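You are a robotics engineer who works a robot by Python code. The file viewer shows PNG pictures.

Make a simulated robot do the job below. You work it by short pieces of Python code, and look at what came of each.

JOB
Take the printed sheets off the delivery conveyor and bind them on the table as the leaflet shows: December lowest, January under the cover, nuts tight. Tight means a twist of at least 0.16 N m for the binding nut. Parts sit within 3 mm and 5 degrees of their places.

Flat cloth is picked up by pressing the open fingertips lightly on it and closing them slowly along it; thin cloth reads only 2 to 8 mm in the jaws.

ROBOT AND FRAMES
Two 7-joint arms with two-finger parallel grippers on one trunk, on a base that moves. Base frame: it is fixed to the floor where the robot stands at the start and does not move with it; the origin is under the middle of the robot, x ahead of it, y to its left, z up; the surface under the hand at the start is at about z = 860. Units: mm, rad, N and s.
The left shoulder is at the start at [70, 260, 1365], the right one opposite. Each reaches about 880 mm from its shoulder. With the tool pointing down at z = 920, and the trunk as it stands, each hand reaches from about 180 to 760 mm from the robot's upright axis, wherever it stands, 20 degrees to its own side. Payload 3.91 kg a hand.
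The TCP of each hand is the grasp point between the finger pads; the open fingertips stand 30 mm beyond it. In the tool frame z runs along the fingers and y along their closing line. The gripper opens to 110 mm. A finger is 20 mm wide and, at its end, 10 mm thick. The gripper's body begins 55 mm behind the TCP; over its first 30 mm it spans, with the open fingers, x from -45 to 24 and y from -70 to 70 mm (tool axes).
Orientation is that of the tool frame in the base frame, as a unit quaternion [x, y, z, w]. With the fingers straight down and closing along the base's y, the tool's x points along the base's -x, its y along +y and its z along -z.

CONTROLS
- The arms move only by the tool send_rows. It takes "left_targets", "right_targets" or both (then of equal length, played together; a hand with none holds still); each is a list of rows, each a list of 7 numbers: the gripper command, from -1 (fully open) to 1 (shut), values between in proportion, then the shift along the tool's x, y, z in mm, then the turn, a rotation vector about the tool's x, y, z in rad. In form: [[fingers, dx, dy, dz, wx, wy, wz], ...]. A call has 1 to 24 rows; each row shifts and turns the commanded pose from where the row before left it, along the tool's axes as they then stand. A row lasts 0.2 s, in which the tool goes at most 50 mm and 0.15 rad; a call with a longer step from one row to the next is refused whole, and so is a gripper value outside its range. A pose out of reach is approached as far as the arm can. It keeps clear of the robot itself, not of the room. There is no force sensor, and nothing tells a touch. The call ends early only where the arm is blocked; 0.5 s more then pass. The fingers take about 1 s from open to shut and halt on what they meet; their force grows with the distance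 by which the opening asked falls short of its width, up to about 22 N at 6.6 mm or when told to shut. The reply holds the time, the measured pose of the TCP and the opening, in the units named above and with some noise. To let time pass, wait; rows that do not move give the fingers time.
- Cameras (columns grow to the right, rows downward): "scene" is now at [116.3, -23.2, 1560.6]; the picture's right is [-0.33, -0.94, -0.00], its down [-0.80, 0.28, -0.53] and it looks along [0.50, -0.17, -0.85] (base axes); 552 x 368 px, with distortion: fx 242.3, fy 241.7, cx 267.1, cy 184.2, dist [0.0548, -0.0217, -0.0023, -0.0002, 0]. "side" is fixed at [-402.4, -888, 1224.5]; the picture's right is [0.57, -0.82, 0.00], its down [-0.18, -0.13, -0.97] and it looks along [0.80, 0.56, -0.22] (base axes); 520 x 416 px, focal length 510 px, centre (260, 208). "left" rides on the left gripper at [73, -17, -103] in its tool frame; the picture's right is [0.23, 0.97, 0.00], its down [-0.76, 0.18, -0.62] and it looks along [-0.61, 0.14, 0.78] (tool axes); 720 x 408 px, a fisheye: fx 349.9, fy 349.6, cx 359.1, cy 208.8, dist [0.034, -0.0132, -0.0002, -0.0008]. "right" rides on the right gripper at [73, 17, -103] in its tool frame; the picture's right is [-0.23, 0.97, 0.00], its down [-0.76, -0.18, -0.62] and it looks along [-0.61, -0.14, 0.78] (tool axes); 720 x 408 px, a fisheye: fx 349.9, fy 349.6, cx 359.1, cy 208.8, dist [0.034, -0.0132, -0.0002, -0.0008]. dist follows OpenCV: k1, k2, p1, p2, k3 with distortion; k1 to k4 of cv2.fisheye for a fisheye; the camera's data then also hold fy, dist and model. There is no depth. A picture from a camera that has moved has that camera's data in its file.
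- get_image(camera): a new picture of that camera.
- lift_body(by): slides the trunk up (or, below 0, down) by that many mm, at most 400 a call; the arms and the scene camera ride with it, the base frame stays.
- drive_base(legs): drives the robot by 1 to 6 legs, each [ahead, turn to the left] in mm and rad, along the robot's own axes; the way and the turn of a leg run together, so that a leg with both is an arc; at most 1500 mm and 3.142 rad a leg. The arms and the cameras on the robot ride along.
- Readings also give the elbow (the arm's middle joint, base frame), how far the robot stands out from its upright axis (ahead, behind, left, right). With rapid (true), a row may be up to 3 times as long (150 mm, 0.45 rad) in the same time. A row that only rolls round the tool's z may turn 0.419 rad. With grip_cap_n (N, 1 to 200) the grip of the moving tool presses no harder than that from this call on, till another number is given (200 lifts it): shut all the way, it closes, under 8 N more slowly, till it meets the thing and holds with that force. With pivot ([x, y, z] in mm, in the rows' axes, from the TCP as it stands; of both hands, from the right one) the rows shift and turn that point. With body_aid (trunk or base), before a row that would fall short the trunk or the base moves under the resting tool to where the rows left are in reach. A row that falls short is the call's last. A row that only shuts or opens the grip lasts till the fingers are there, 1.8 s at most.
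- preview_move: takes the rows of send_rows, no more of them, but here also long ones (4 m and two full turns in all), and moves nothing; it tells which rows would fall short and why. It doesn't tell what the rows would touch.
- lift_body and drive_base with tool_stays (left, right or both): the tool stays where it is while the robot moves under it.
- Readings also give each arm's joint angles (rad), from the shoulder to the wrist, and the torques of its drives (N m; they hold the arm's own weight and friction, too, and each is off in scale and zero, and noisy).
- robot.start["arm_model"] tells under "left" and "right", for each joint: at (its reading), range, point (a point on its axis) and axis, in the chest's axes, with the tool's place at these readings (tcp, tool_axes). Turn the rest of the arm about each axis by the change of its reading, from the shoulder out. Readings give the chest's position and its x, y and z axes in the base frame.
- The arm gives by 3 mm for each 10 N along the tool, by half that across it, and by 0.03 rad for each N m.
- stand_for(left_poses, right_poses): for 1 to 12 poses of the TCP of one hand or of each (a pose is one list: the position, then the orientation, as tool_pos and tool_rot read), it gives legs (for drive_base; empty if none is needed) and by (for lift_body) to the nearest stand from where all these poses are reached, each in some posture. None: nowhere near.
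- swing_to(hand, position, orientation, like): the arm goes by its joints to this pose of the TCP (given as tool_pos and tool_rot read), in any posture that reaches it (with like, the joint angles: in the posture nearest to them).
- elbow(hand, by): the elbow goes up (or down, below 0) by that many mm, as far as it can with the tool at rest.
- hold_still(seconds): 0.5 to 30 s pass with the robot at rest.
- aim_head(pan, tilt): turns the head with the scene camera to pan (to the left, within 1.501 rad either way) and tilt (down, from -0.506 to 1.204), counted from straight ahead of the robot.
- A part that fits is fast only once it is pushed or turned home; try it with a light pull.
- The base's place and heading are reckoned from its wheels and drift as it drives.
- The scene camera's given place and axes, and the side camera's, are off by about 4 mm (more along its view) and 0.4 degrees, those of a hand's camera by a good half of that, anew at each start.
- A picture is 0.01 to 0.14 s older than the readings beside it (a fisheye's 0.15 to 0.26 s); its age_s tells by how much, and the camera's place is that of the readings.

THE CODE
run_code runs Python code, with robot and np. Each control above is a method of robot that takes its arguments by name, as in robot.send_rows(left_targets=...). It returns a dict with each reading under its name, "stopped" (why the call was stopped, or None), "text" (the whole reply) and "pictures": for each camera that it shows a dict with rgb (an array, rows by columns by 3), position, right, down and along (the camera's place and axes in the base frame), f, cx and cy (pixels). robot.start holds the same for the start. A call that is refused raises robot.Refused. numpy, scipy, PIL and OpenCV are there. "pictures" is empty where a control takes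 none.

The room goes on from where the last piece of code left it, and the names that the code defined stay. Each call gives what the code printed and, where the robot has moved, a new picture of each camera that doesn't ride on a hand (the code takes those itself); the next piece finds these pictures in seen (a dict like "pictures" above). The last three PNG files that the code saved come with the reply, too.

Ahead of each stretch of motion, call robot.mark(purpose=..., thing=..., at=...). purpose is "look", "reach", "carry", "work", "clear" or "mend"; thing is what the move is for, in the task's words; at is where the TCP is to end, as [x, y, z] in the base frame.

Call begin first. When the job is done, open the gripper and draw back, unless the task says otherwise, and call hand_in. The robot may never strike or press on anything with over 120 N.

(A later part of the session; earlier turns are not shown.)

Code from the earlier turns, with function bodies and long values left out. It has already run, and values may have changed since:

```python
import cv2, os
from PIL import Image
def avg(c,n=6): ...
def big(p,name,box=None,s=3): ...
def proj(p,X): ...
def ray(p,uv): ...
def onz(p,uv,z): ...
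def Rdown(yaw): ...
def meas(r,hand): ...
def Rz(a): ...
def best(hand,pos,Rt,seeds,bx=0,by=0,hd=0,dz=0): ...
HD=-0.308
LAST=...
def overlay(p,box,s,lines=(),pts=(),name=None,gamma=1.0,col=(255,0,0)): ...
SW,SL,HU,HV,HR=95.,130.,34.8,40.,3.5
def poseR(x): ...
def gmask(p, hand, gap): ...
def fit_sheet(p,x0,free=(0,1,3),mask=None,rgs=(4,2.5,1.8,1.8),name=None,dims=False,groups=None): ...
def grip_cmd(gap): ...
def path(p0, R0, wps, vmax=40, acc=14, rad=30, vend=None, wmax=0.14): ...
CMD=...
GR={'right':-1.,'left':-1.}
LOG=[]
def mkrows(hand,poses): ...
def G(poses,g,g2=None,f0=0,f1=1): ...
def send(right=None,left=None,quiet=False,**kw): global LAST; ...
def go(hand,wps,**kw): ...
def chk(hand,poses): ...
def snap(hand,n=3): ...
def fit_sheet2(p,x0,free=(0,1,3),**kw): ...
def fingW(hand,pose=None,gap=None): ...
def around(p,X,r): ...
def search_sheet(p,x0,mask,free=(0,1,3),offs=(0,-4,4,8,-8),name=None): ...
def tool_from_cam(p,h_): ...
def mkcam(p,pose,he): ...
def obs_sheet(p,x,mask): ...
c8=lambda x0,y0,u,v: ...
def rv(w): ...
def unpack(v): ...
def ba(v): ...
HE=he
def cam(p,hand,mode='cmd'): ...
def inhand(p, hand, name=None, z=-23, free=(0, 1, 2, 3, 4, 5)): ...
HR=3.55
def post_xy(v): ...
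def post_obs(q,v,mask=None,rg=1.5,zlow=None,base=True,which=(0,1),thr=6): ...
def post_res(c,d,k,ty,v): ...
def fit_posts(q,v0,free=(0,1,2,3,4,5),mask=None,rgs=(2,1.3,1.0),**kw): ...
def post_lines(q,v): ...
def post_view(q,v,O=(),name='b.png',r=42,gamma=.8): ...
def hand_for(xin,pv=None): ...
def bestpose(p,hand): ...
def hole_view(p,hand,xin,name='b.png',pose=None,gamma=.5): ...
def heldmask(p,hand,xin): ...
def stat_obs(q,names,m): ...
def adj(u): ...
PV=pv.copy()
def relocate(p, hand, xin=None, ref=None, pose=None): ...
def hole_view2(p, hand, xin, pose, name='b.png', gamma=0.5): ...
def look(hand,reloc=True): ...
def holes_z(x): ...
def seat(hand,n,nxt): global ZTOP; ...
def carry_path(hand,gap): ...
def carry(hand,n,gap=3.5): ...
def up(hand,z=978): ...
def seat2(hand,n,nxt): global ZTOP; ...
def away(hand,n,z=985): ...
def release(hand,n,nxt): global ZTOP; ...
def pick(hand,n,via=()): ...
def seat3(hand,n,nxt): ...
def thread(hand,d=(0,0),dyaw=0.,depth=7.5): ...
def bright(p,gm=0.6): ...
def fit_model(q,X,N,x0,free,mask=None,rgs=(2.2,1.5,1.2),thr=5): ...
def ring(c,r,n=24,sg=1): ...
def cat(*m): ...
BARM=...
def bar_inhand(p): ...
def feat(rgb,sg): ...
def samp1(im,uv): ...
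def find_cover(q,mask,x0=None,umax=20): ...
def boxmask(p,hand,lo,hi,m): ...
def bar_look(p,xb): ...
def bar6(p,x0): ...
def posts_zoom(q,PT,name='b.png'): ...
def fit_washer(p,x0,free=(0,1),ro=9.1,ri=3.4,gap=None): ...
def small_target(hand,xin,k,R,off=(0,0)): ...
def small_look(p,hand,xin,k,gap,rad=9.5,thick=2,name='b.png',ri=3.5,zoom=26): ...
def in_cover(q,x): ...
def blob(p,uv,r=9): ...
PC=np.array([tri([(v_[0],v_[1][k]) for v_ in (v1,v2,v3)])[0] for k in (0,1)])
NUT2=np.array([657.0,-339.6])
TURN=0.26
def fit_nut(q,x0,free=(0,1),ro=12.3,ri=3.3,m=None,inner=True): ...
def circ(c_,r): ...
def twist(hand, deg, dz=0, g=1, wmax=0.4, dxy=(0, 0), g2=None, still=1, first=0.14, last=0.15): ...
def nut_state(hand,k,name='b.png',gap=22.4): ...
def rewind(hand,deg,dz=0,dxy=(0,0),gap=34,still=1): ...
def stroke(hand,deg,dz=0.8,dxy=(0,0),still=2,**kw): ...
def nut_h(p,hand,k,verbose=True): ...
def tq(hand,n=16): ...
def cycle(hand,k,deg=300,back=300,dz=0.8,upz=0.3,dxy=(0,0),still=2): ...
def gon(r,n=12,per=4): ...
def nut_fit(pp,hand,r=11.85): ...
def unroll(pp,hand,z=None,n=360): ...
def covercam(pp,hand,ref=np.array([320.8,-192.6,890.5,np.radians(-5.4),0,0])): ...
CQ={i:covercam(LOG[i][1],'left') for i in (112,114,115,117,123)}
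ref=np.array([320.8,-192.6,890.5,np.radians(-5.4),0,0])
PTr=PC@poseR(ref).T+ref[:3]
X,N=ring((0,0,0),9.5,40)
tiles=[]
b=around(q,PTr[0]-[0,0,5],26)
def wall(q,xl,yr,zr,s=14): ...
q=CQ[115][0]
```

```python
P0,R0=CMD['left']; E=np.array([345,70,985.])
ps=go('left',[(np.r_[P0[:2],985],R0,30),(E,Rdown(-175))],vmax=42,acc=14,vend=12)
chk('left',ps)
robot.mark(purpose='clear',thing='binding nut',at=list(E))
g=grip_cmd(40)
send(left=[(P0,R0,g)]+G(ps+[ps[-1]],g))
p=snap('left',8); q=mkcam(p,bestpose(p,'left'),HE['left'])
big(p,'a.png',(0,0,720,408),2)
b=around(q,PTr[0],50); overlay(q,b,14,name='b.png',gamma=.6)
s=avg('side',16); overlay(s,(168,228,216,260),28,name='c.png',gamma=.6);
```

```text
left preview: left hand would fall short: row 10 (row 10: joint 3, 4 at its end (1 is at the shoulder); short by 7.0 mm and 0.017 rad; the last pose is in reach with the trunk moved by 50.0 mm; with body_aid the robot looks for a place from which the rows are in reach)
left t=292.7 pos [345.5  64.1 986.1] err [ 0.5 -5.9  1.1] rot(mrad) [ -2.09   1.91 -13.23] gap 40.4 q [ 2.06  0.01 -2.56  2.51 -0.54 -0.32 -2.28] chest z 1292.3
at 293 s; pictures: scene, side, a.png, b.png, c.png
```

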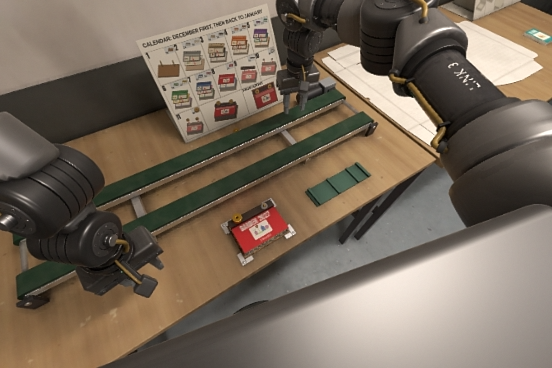

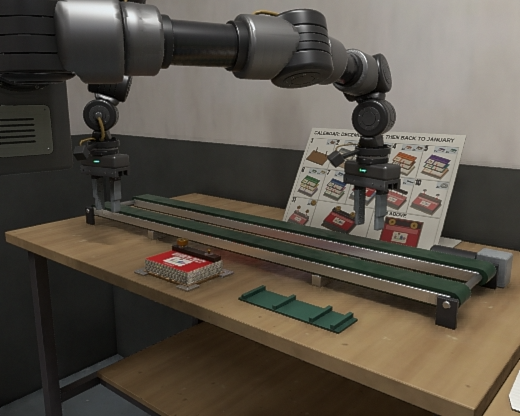

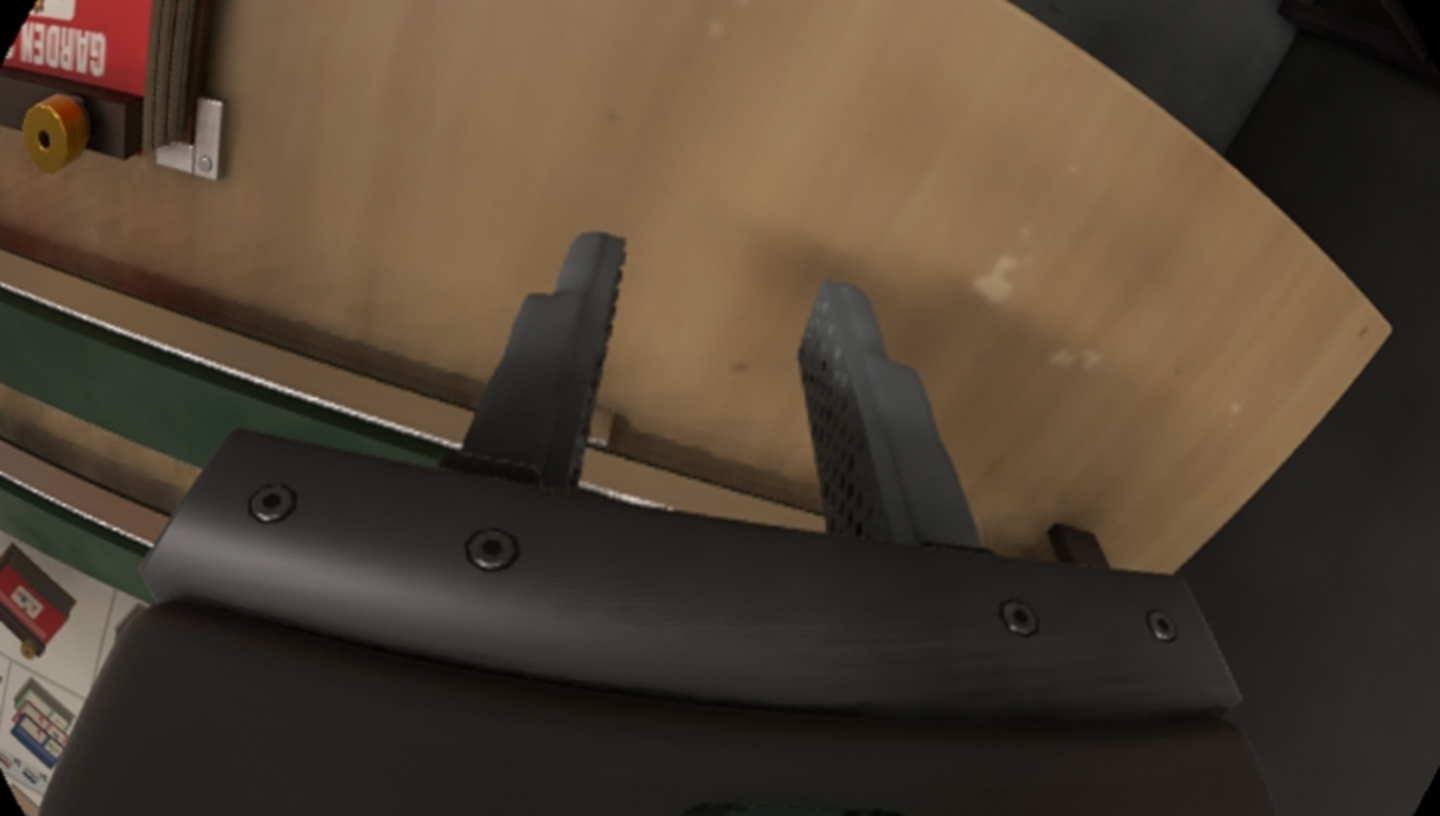

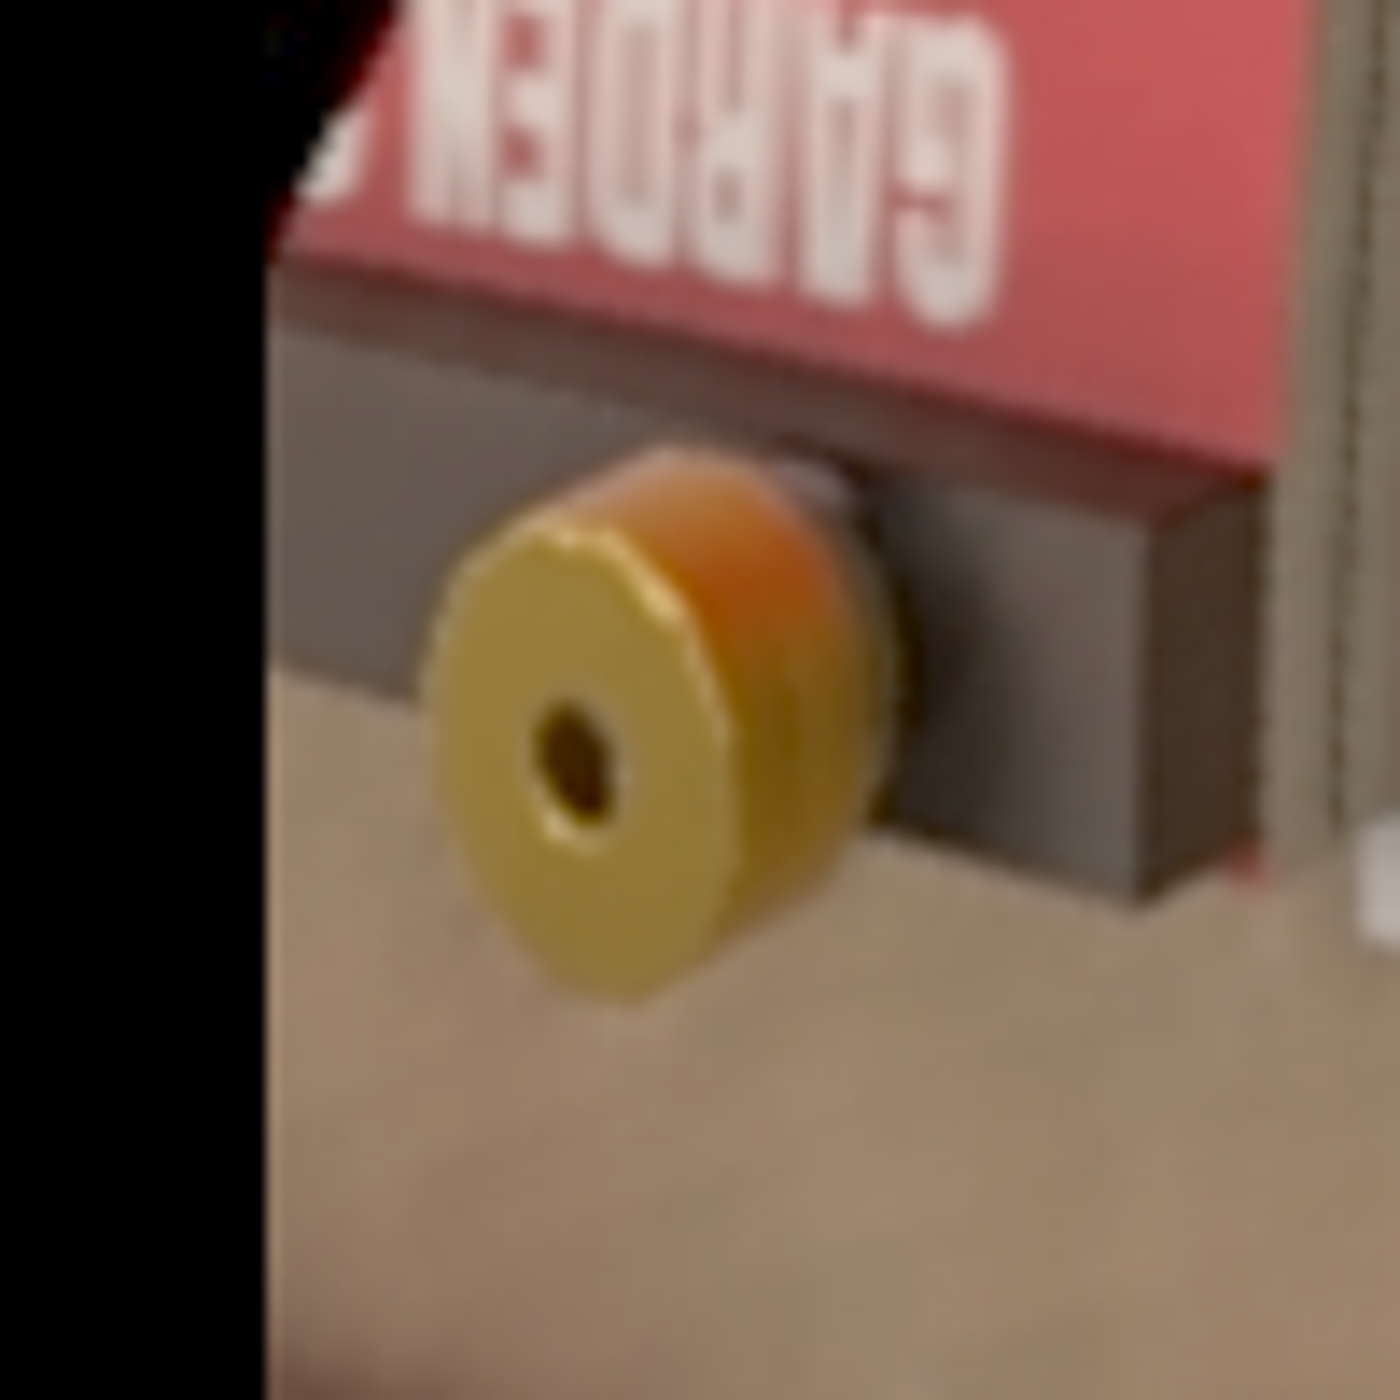

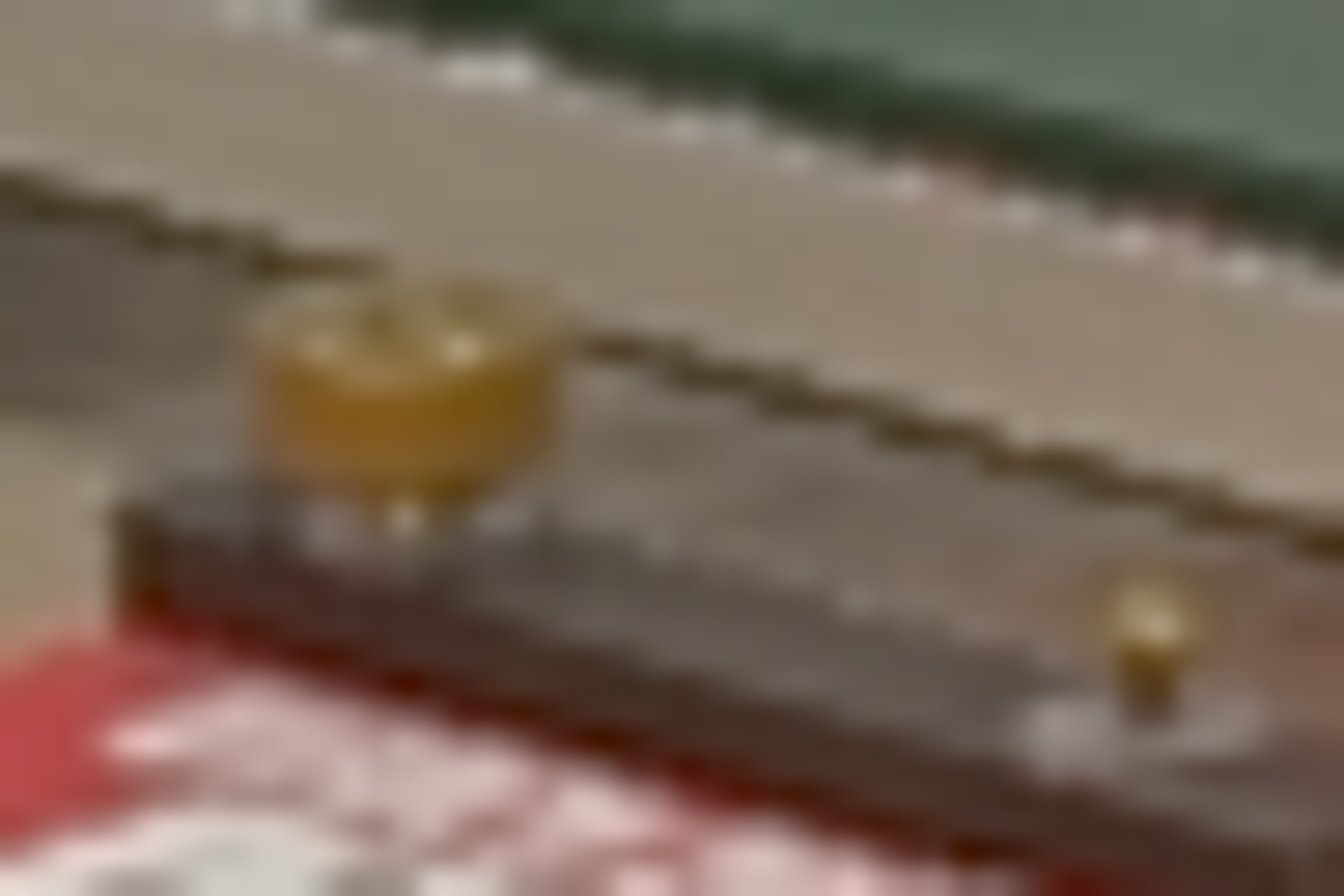

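```python
print(TURN, HD)
before={h_:meas(LAST,h_) for h_ in ('left','right')}; b0=np.array(LAST['robot x, y, heading'])
robot.mark(purpose='reach',thing='binding nut',at=[*NUT2,893])
LAST=robot.drive_base(legs=[[0,float(TURN)]]); print(LAST['text'])
b1=np.array(LAST['robot x, y, heading'])
```

```text
0.26 -0.308
t: 294.4
left_tool_pos: [317.0, 149.1, 984.4]
left_tool_rot: [-0.164, 0.986, 0.001, 0.0]
left_finger_gap: 40.4
left_joint angles: [2.059, 0.005, -2.56, 2.51, -0.539, -0.321, -2.276]
left_joint torques: [17.54, 2.33, 2.35, 2.74, 0.24, 0.02, -0.25]
left_elbow: [431.3, 223.4, 1445.7]
right_tool_pos: [655.7, -341.3, 985.3]
right_tool_rot: [0.045, 0.999, 0.0, 0.001]
right_finger_gap: 41.6
right_joint angles: [1.588, 0.298, -1.909, 0.703, -1.361, 0.265, 2.037]
right_joint torques: [30.71, -0.29, 3.23, -0.93, -0.08, 0.07, 0.0]
right_elbow: [420.2, -365.5, 1286.9]
trunk travel left (down, up): [-801.0, 139.0]
robot x, y, heading: [-2.1, -0.5, -0.053]
stands out: [724.0, 284.0, 329.0, 419.0]
chest position: [0.5, 0.8, 1291.8]
chest axes: [[0.9985, -0.0542, -0.0002], [0.0542, 0.9985, -0.0007], [0.0002, 0.0007, 1.0]]
head pan, tilt: [-0.333, 1.007]
at 294 s; pictures: scene, side
```

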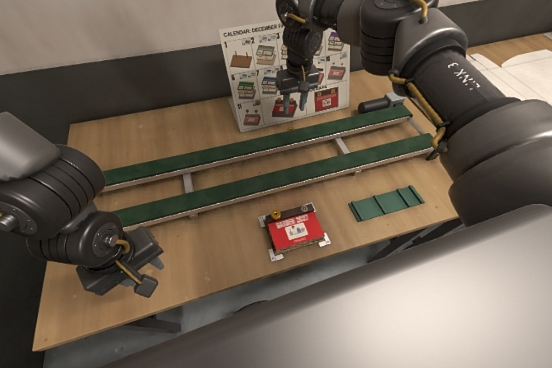

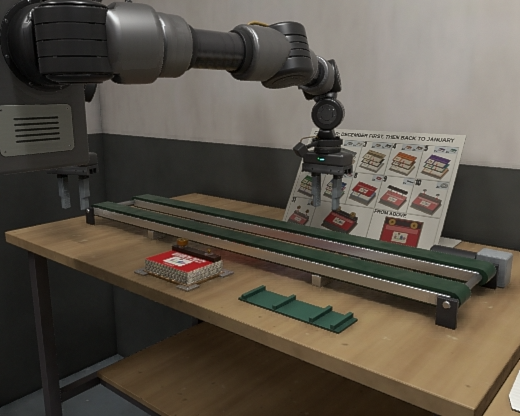

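```python
dh=0.2557; HD=-0.053
Pr,Rr=CMD['right']; CMD['right']=(np.array([655.5,-341.8,Pr[2]]),Rz(dh)@Rr)
CMD['left']=meas(LAST,'left')
print(CMD['right'][0],np.degrees(np.arctan2(CMD['right'][1][1,0],CMD['right'][1][0,0])))
p=snap('right',12); pR0=p; q=mkcam(p,bestpose(p,'right'),HE['right'])
big(p,'a.png',(0,0,720,408),2)
for z in (872,873.3,874.5): print(z,fit_nut(q,np.r_[NUT2,z,0,0,0],free=(0,1),ro=12.1,ri=3.3))
b=around(q,np.r_[NUT2,870],40); overlay(q,b,10,name='b.png',gamma=.6);
```

```text
[ 655.5 -341.8  985. ] 174.75362814809375
872 (array([ 656.19, -337.74,  872.  ,    0.  ,    0.  ,    0.  ]), 72, 0.24)
873.3 (array([ 655.69, -337.65,  873.3 ,    0.  ,    0.  ,    0.  ]), 72, 0.21)
874.5 (array([ 655.26, -337.56,  874.5 ,    0.  ,    0.  ,    0.  ]), 72, 0.16)
at 294 s; pictures: a.png, b.png
```

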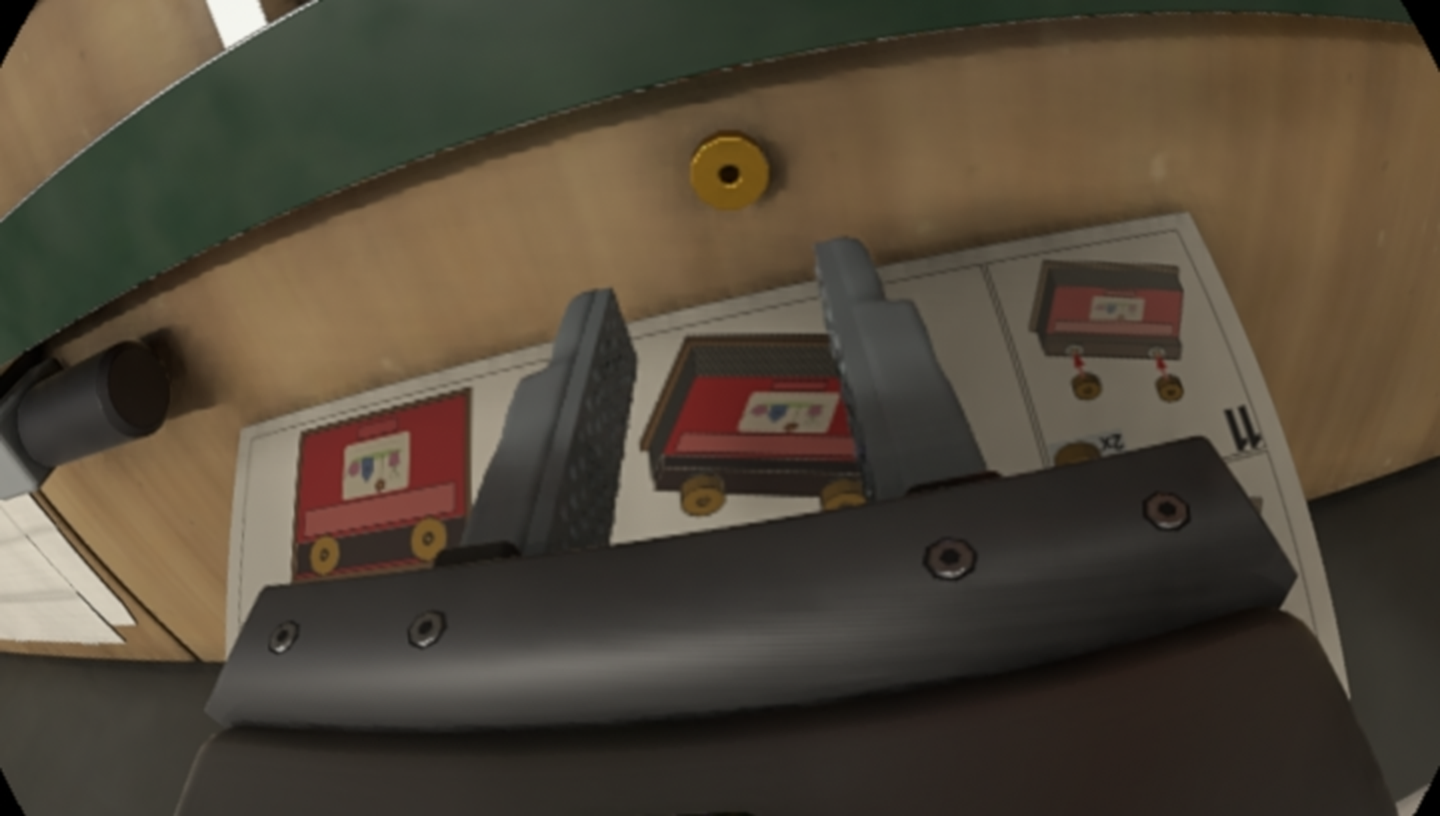

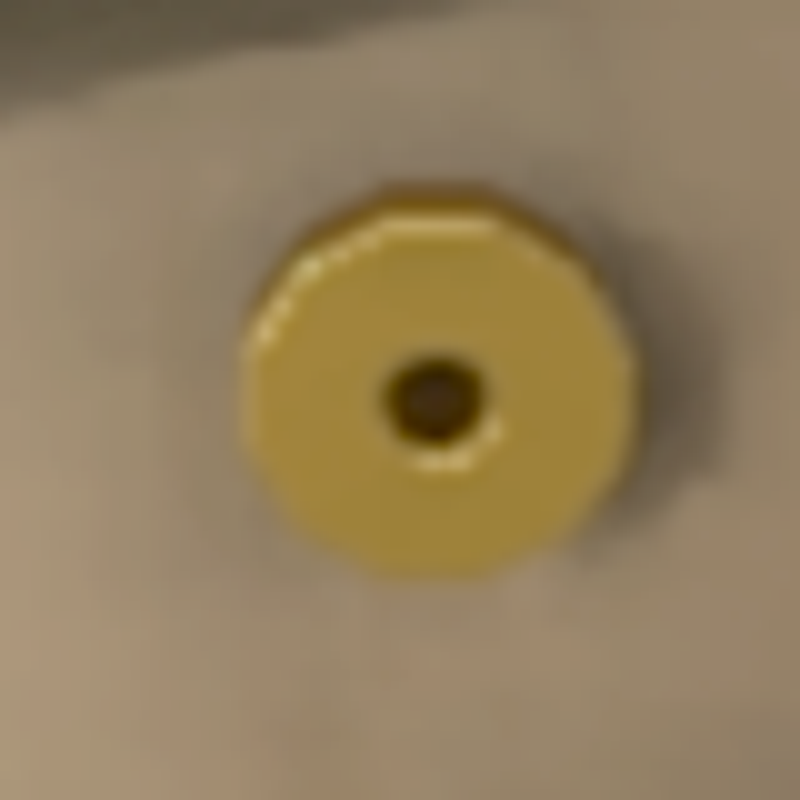

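```python
Fa=onz(q,(1188/2-.25,213/2-.25),860.6); Fb=onz(q,(240/2-.25,428/2-.25),860.6); print(Fa,Fb,np.linalg.norm(Fa-Fb))
ex=(Fb-Fa)/np.linalg.norm(Fb-Fa)
def hit(uv,P_,n_):
    d=ray(q,uv); d=d[1] if isinstance(d,tuple) else d
    return q['position']+d*((P_-q['position'])@n_)/(d@n_)
for uv,F in (((1348/2,690/2),Fa),((1306/2,497/2),Fa),((226/2,650/2),Fb)):
    H_=hit(uv,F,ex); v=H_-F; print(H_,np.degrees(np.arctan2(np.hypot(*v[:2]),v[2])))
```

```text
[ 718.73 -169.78  860.6 ] [ 688.78 -599.13  860.6 ] 430.398112419338
[ 809.31 -176.1  1020.79] 29.548713660513215
[ 774.72 -173.69  962.93] 28.74671023257386
[ 743.44 -602.95  953.28] 30.590687858908417
at 294 s; pictures: none, as the robot has not moved
```

```python
eb=np.cross([0,0,1.],ex); eb*=np.sign(eb[0]); eu=np.sin(np.radians(29.6))*eb+np.cos(np.radians(29.6))*np.array([0,0,1.])
def leaf(q,ur,vr,s=8):
    U_,V_=np.meshgrid(np.arange(ur[0],ur[1],1/s),np.arange(vr[1],vr[0],-1/s))
    uv=proj(q,Fa+U_[...,None]*ex+V_[...,None]*eu).astype(np.float32)
    im=cv2.remap(q['rgb'].astype(np.float32),uv[...,0],uv[...,1],cv2.INTER_CUBIC); return (np.clip(im/190,0,1)**.7*255).astype(np.uint8)
Image.fromarray(leaf(q,(0,430),(0,130),3.6)).save('a.png')
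Image.fromarray(leaf(q,(170,290),(15,125),11)).save('b.png')
Image.fromarray(leaf(q,(10,120),(15,125),11)).save('c.png')
```

```text
at 294 s; pictures: a.png, b.png, c.png
```

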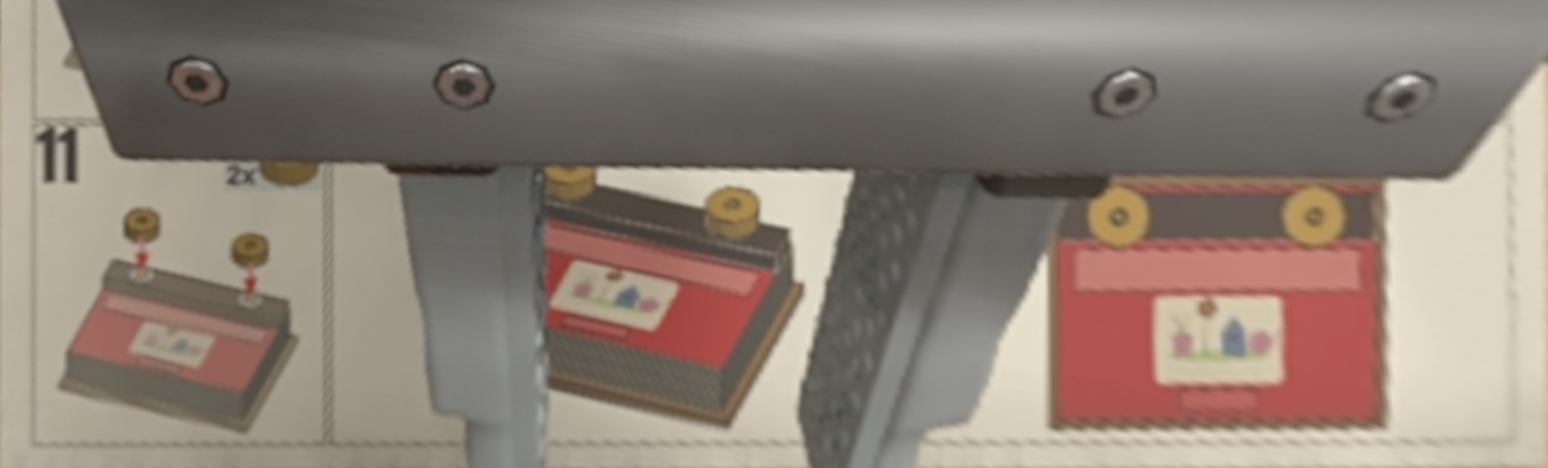

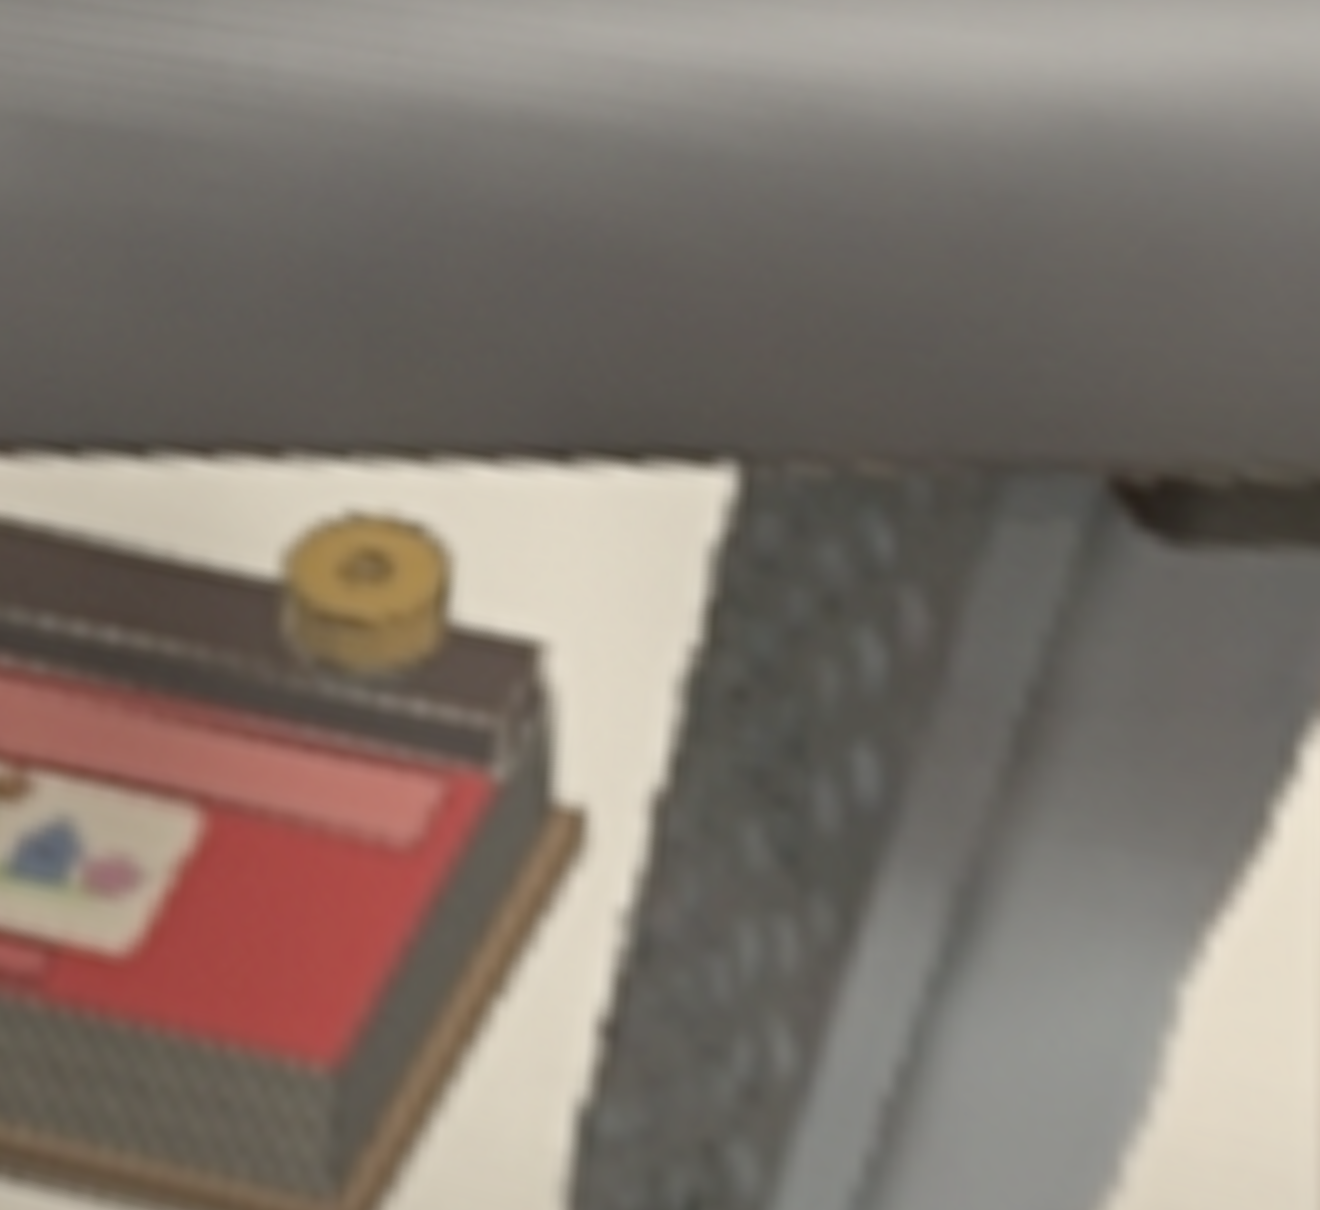

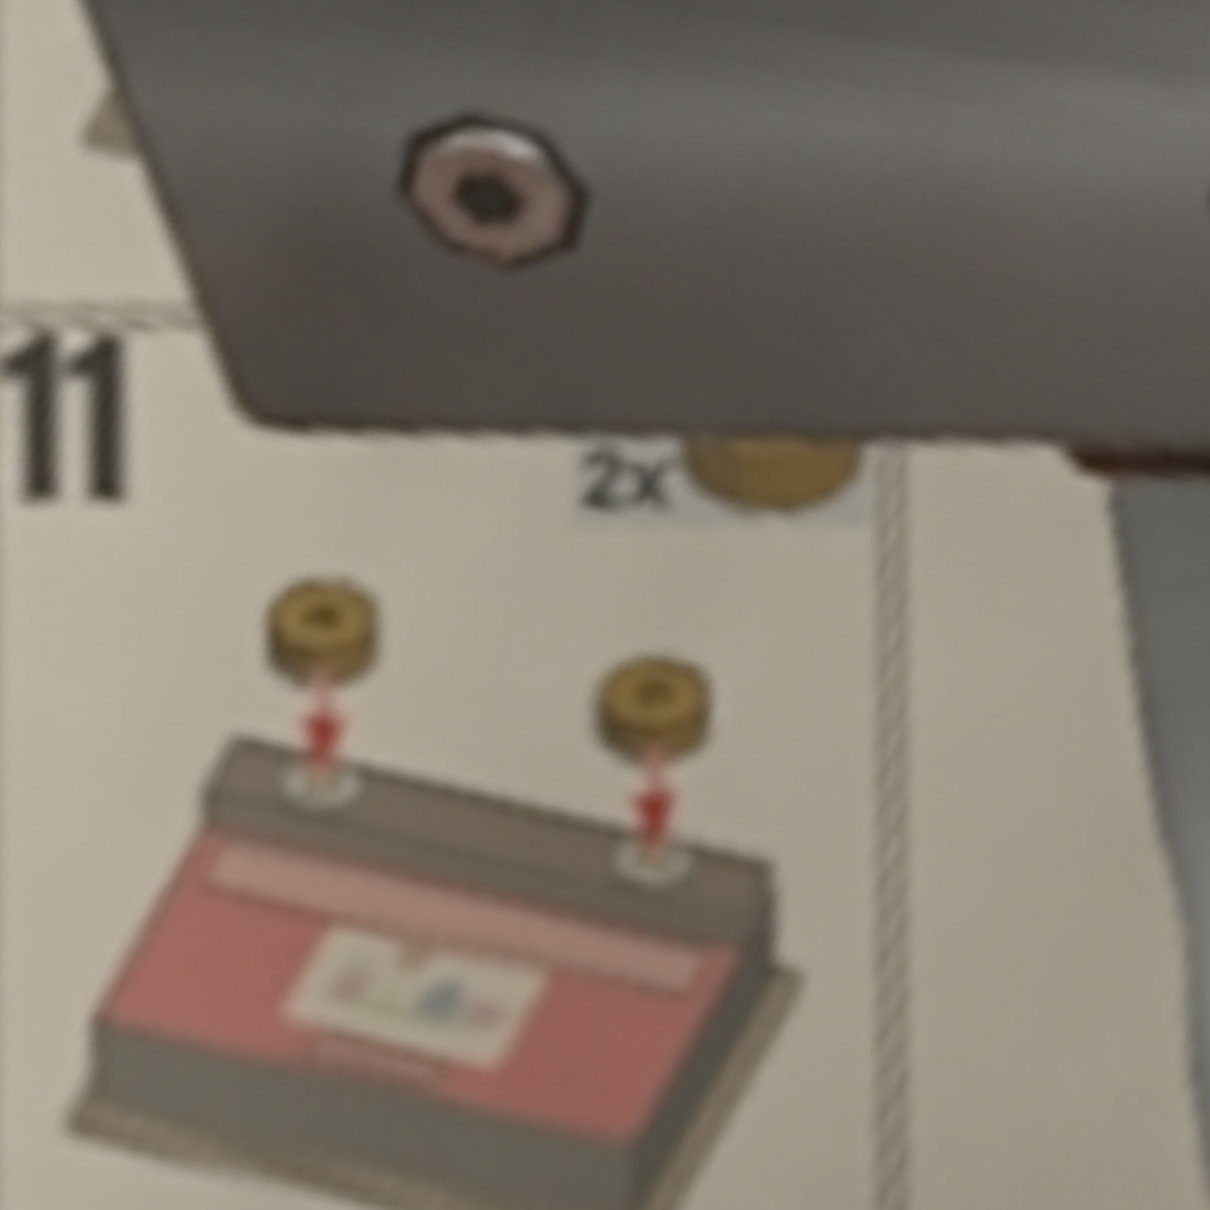

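```python
print(SW,SL,HU,HV,HR); print(str(BARM)[:200])
p2=avg('right',40); q2=mkcam(p2,bestpose(p,'right'),HE['right'])
def leaf2(q,ur,vr,s,grid=2):
    U_,V_=np.meshgrid(np.arange(ur[0],ur[1],1/s),np.arange(vr[1],vr[0],-1/s))
    uv=proj(q,Fa+U_[...,None]*ex+V_[...,None]*eu).astype(np.float32)
    im=cv2.remap(q['rgb'].astype(np.float32),uv[...,0],uv[...,1],cv2.INTER_LANCZOS4); return (np.clip(im/170,0,1)**.75*255).astype(np.uint8)
IM=leaf2(q2,(148,228),(8,84),16); Image.fromarray(IM).save('a.png')
Image.fromarray(leaf2(q2,(188,222),(52,82),36)).save('b.png')
```

```text
95.0 130.0 34.8 40.0 3.55
(array([[  3.75,  40.  ,   0.  ],
       [  3.62,  40.97,   0.  ],
       [  3.25,  41.88,   0.  ],
       [  2.65,  42.65,   0.  ],
       [  1.88,  43.25,   0.  ],
       [  0.97,  43.62,   0.  ],
at 294 s; pictures: a.png, b.png
```

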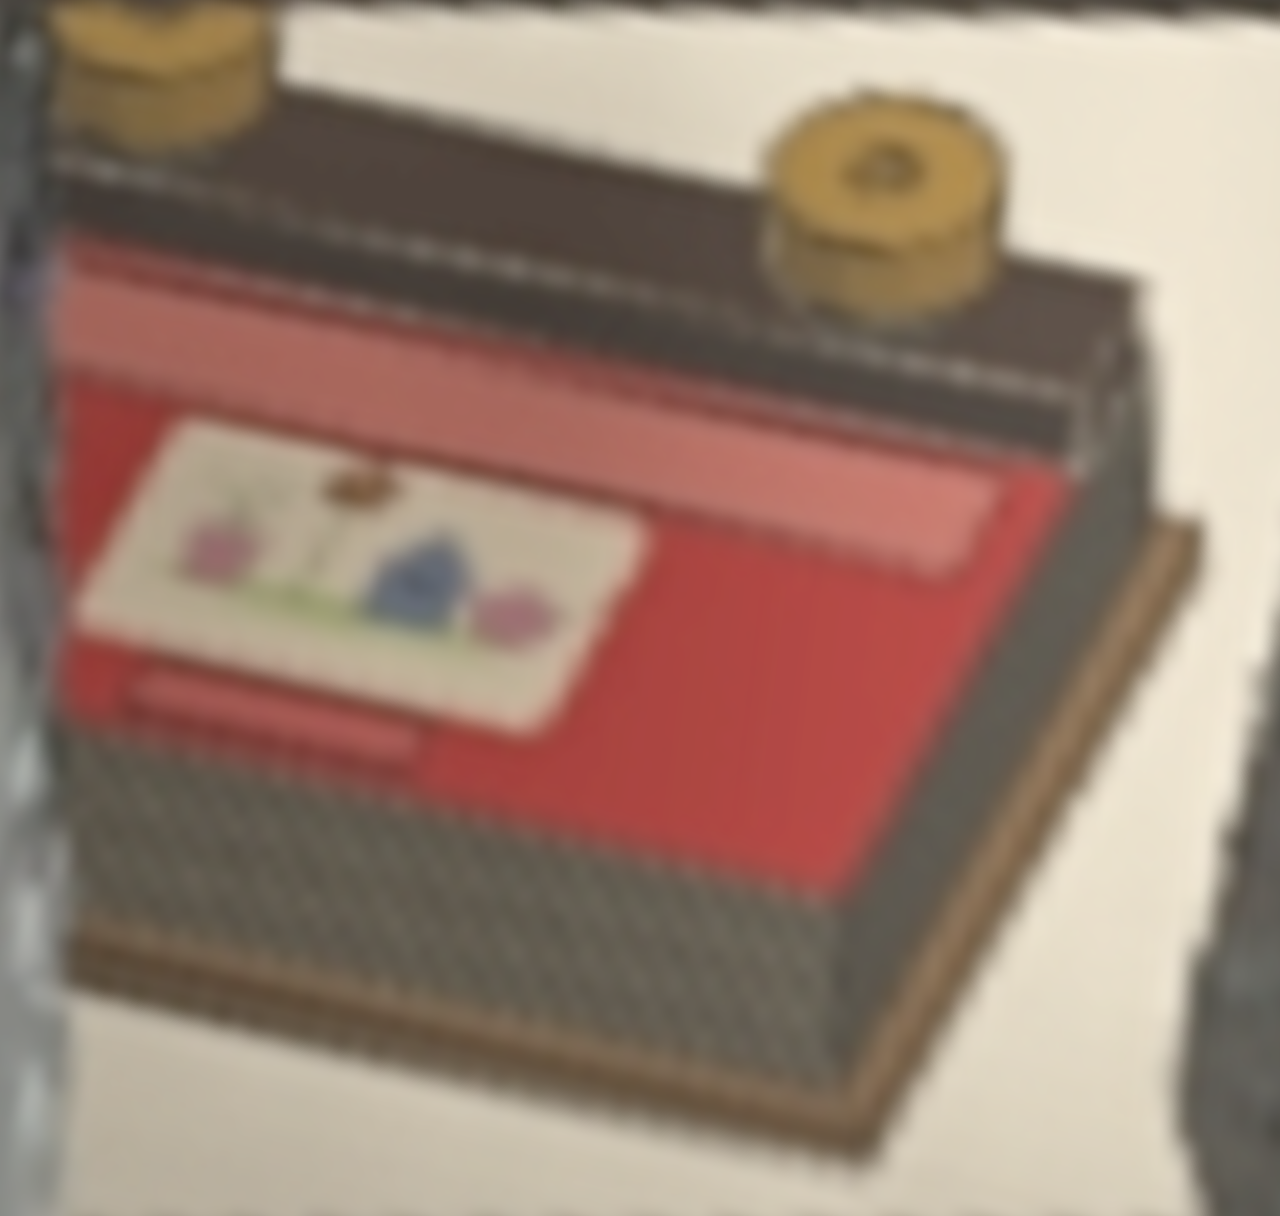

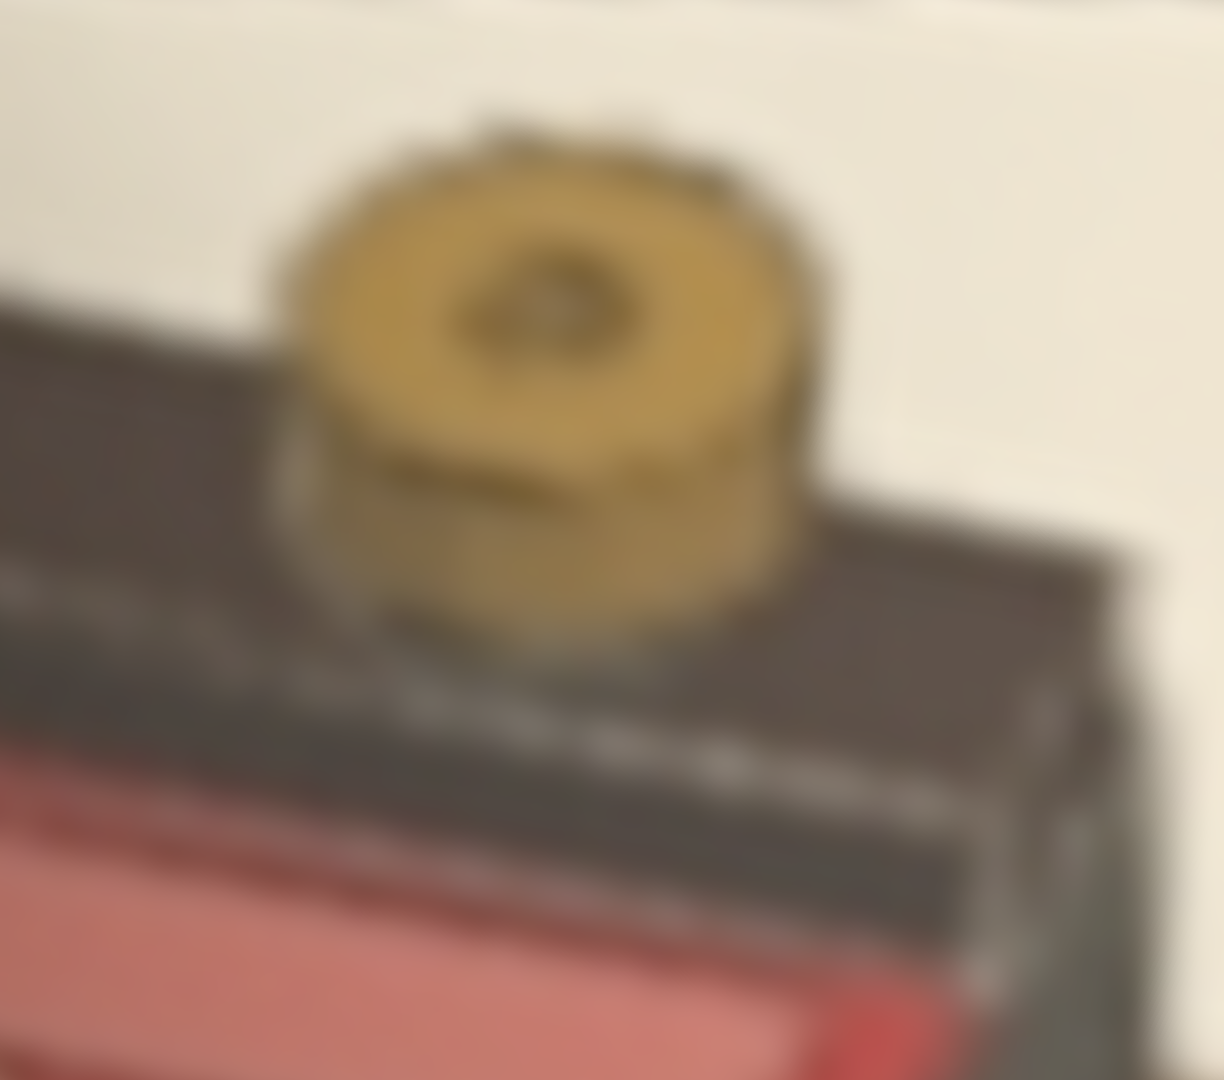

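```python
X,N=gon(11.9); res=[]
for ph in np.radians([0,7.5,15,22.5]):
    f=fit_model(q2,X,N,np.array([655.7,-337.7,873.3,ph,0,0]),(0,1,3),None,rgs=(1.4,1.0),thr=8); res.append(f); print(np.round(f[0][:2],2),np.degrees(f[0][3])%30,f[1:])
f=min(res,key=lambda f:f[2]); ph=np.degrees(f[0][3])%30
yw=min((ph+30*k for k in range(-10,0)),key=lambda a:abs(a+185)); print('yaw',yw)
c=bestpose(p,'right'); print('TCP-cmd',c[0]-CMD['right'][0])
N2=f[0][:2]; Rn2=Rdown(yw)
ps=go('right',[(np.r_[N2,945],Rn2,15),(np.r_[N2,893],Rn2)],vmax=30,acc=14,vend=6); chk('right',ps); print(len(ps))
```

```text
[ 656.27 -337.43] 3.190100183142163 (48, 0.3)
[ 656.34 -337.4 ] 10.53601893678215 (48, 0.27)
[ 656.26 -337.38] 12.061125513327248 (48, 0.28)
[ 656.25 -337.39] 16.66640982630243 (48, 0.3)
yaw -199.46398106321786
TCP-cmd [ 0.23  0.98 -0.05]
right preview: every row is in reach
7
at 294 s; pictures: scene, side
```

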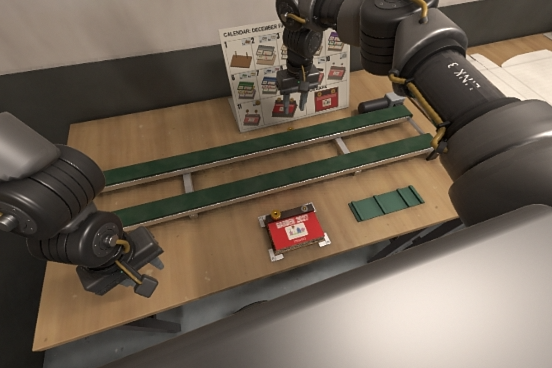

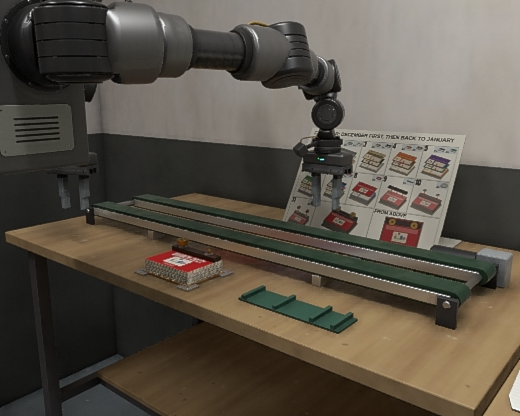

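```python
Rn2=Rdown(-170); N2=np.array([656.0,-337.9])
ps=go('right',[(np.r_[N2,940],Rn2,15),(np.r_[N2,893],Rn2)],vmax=30,acc=14,vend=6,wmax=0.12)
robot.mark(purpose='reach',thing='binding nut',at=[*N2,893])
send(right=G(ps+[ps[-1]],GR['right'],grip_cmd(38)))
p=snap('right',5); big(p,'a.png',(200,60,560,340),3)
q=mkcam(p,(np.zeros(3),Rdown(-90)),HE['right']); c=bestpose(p,'right'); print(c[0])
for z in (-18.5,-19.5,-20.5):
    print(z,fit_nut(q,np.array([0,0,z,0,0,0.]),free=(0,1),ro=12.1,ri=3.4))
```

```text
right t=296.8 pos [ 657.4 -337.7  892.3] err [ 1.4  0.2 -0.7] rot(mrad) [ 0.17 -1.99  3.71] gap 38.7 q [ 1.46  0.21 -2.1   0.56 -1.15  0.39  1.8 ] chest z 1288.6
[ 657.08 -337.44  892.75]
-18.5 (array([  0.92,  -1.16, -18.5 ,   0.  ,   0.  ,   0.  ]), 72, 0.21)
-19.5 (array([  1.06,  -0.48, -19.5 ,   0.  ,   0.  ,   0.  ]), 72, 0.29)
-20.5 (array([  1.19,   0.2 , -20.5 ,   0.  ,   0.  ,   0.  ]), 72, 0.28)
at 297 s; pictures: scene, side, a.png
```

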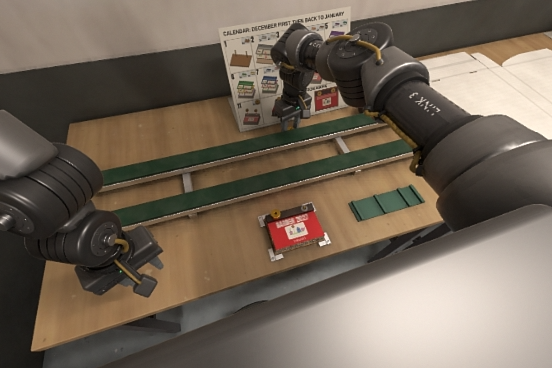

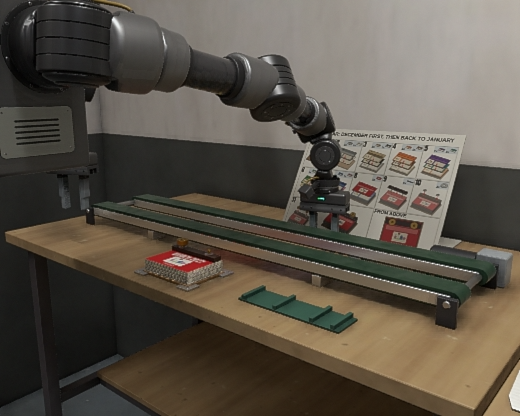

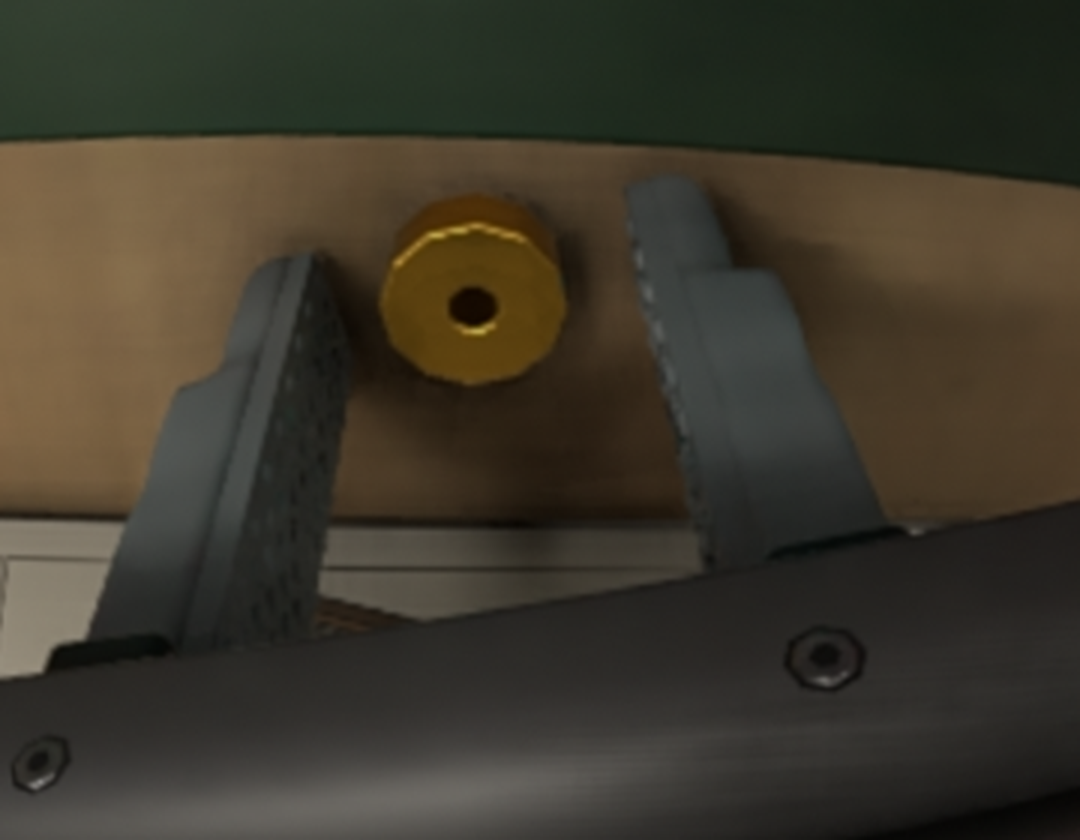

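```python
P0,R0=CMD['right']
send(right=[(P0,R0,1),(P0,R0,1)],grip_cap_n=200)
p=snap('right',4); big(p,'a.png',(200,60,560,340),3)
q=mkcam(p,(np.zeros(3),Rdown(-90)),HE['right'])
for z in (-18.5,-19.5,-20.5):
    print(z,fit_nut(q,np.array([0,0,z,0,0,0.]),free=(0,1),ro=12.1,ri=3.4))
T=post_xy(PV)[1]+(N2-np.array([657,-339.6]))*np.array([1,.5])
print(T)
qn=np.array(LAST['right_joint angles'])
for yw in (-190,-170,-95,0,60,100,130,145): 
    b_=best('right',np.r_[T,940],Rdown(yw),[np.r_[qn[:3],1.7,qn[4:6],1.6-np.radians(yw+150)]],hd=HD,dz=-75); print(yw,round(b_[0],2),np.round(b_[1],2))
```

```text
right t=297.6 pos [ 657.6 -337.7  892.4] err [ 1.6  0.2 -0.6] rot(mrad) [ 0.17 -1.99  3.71] gap 24.0 q [ 1.46  0.21 -2.1   0.56 -1.15  0.4   1.8 ] chest z 1288.6
-18.5 (array([ -0.04,  -1.97, -18.5 ,   0.  ,   0.  ,   0.  ]), 72, 0.24)
-19.5 (array([  0.16,  -1.28, -19.5 ,   0.  ,   0.  ,   0.  ]), 72, 0.21)
-20.5 (array([  0.32,  -0.65, -20.5 ,   0.  ,   0.  ,   0.  ]), 72, 0.2)
[ 350.56 -234.21]
-190 -57.12 [ 1.25  0.74 -1.53  2.17 -1.47 -0.24  3.  ]
-170 -10.47 [ 1.53  0.59 -1.91  2.3  -1.3  -0.26  3.  ]
-95 0.19 [ 1.7   0.49 -2.18  2.33 -1.08 -0.27  1.77]
0 0.19 [ 1.7   0.49 -2.18  2.33 -1.08 -0.27  0.11]
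60 0.19 [ 1.7   0.49 -2.18  2.33 -1.08 -0.27 -0.94]
100 0.19 [ 1.7   0.49 -2.18  2.33 -1.08 -0.27 -1.63]
130 0.19 [ 1.7   0.49 -2.18  2.33 -1.08 -0.27 -2.16]
145 0.19 [ 1.7   0.49 -2.18  2.33 -1.08 -0.27 -2.42]
at 298 s; pictures: scene, side, a.png
```

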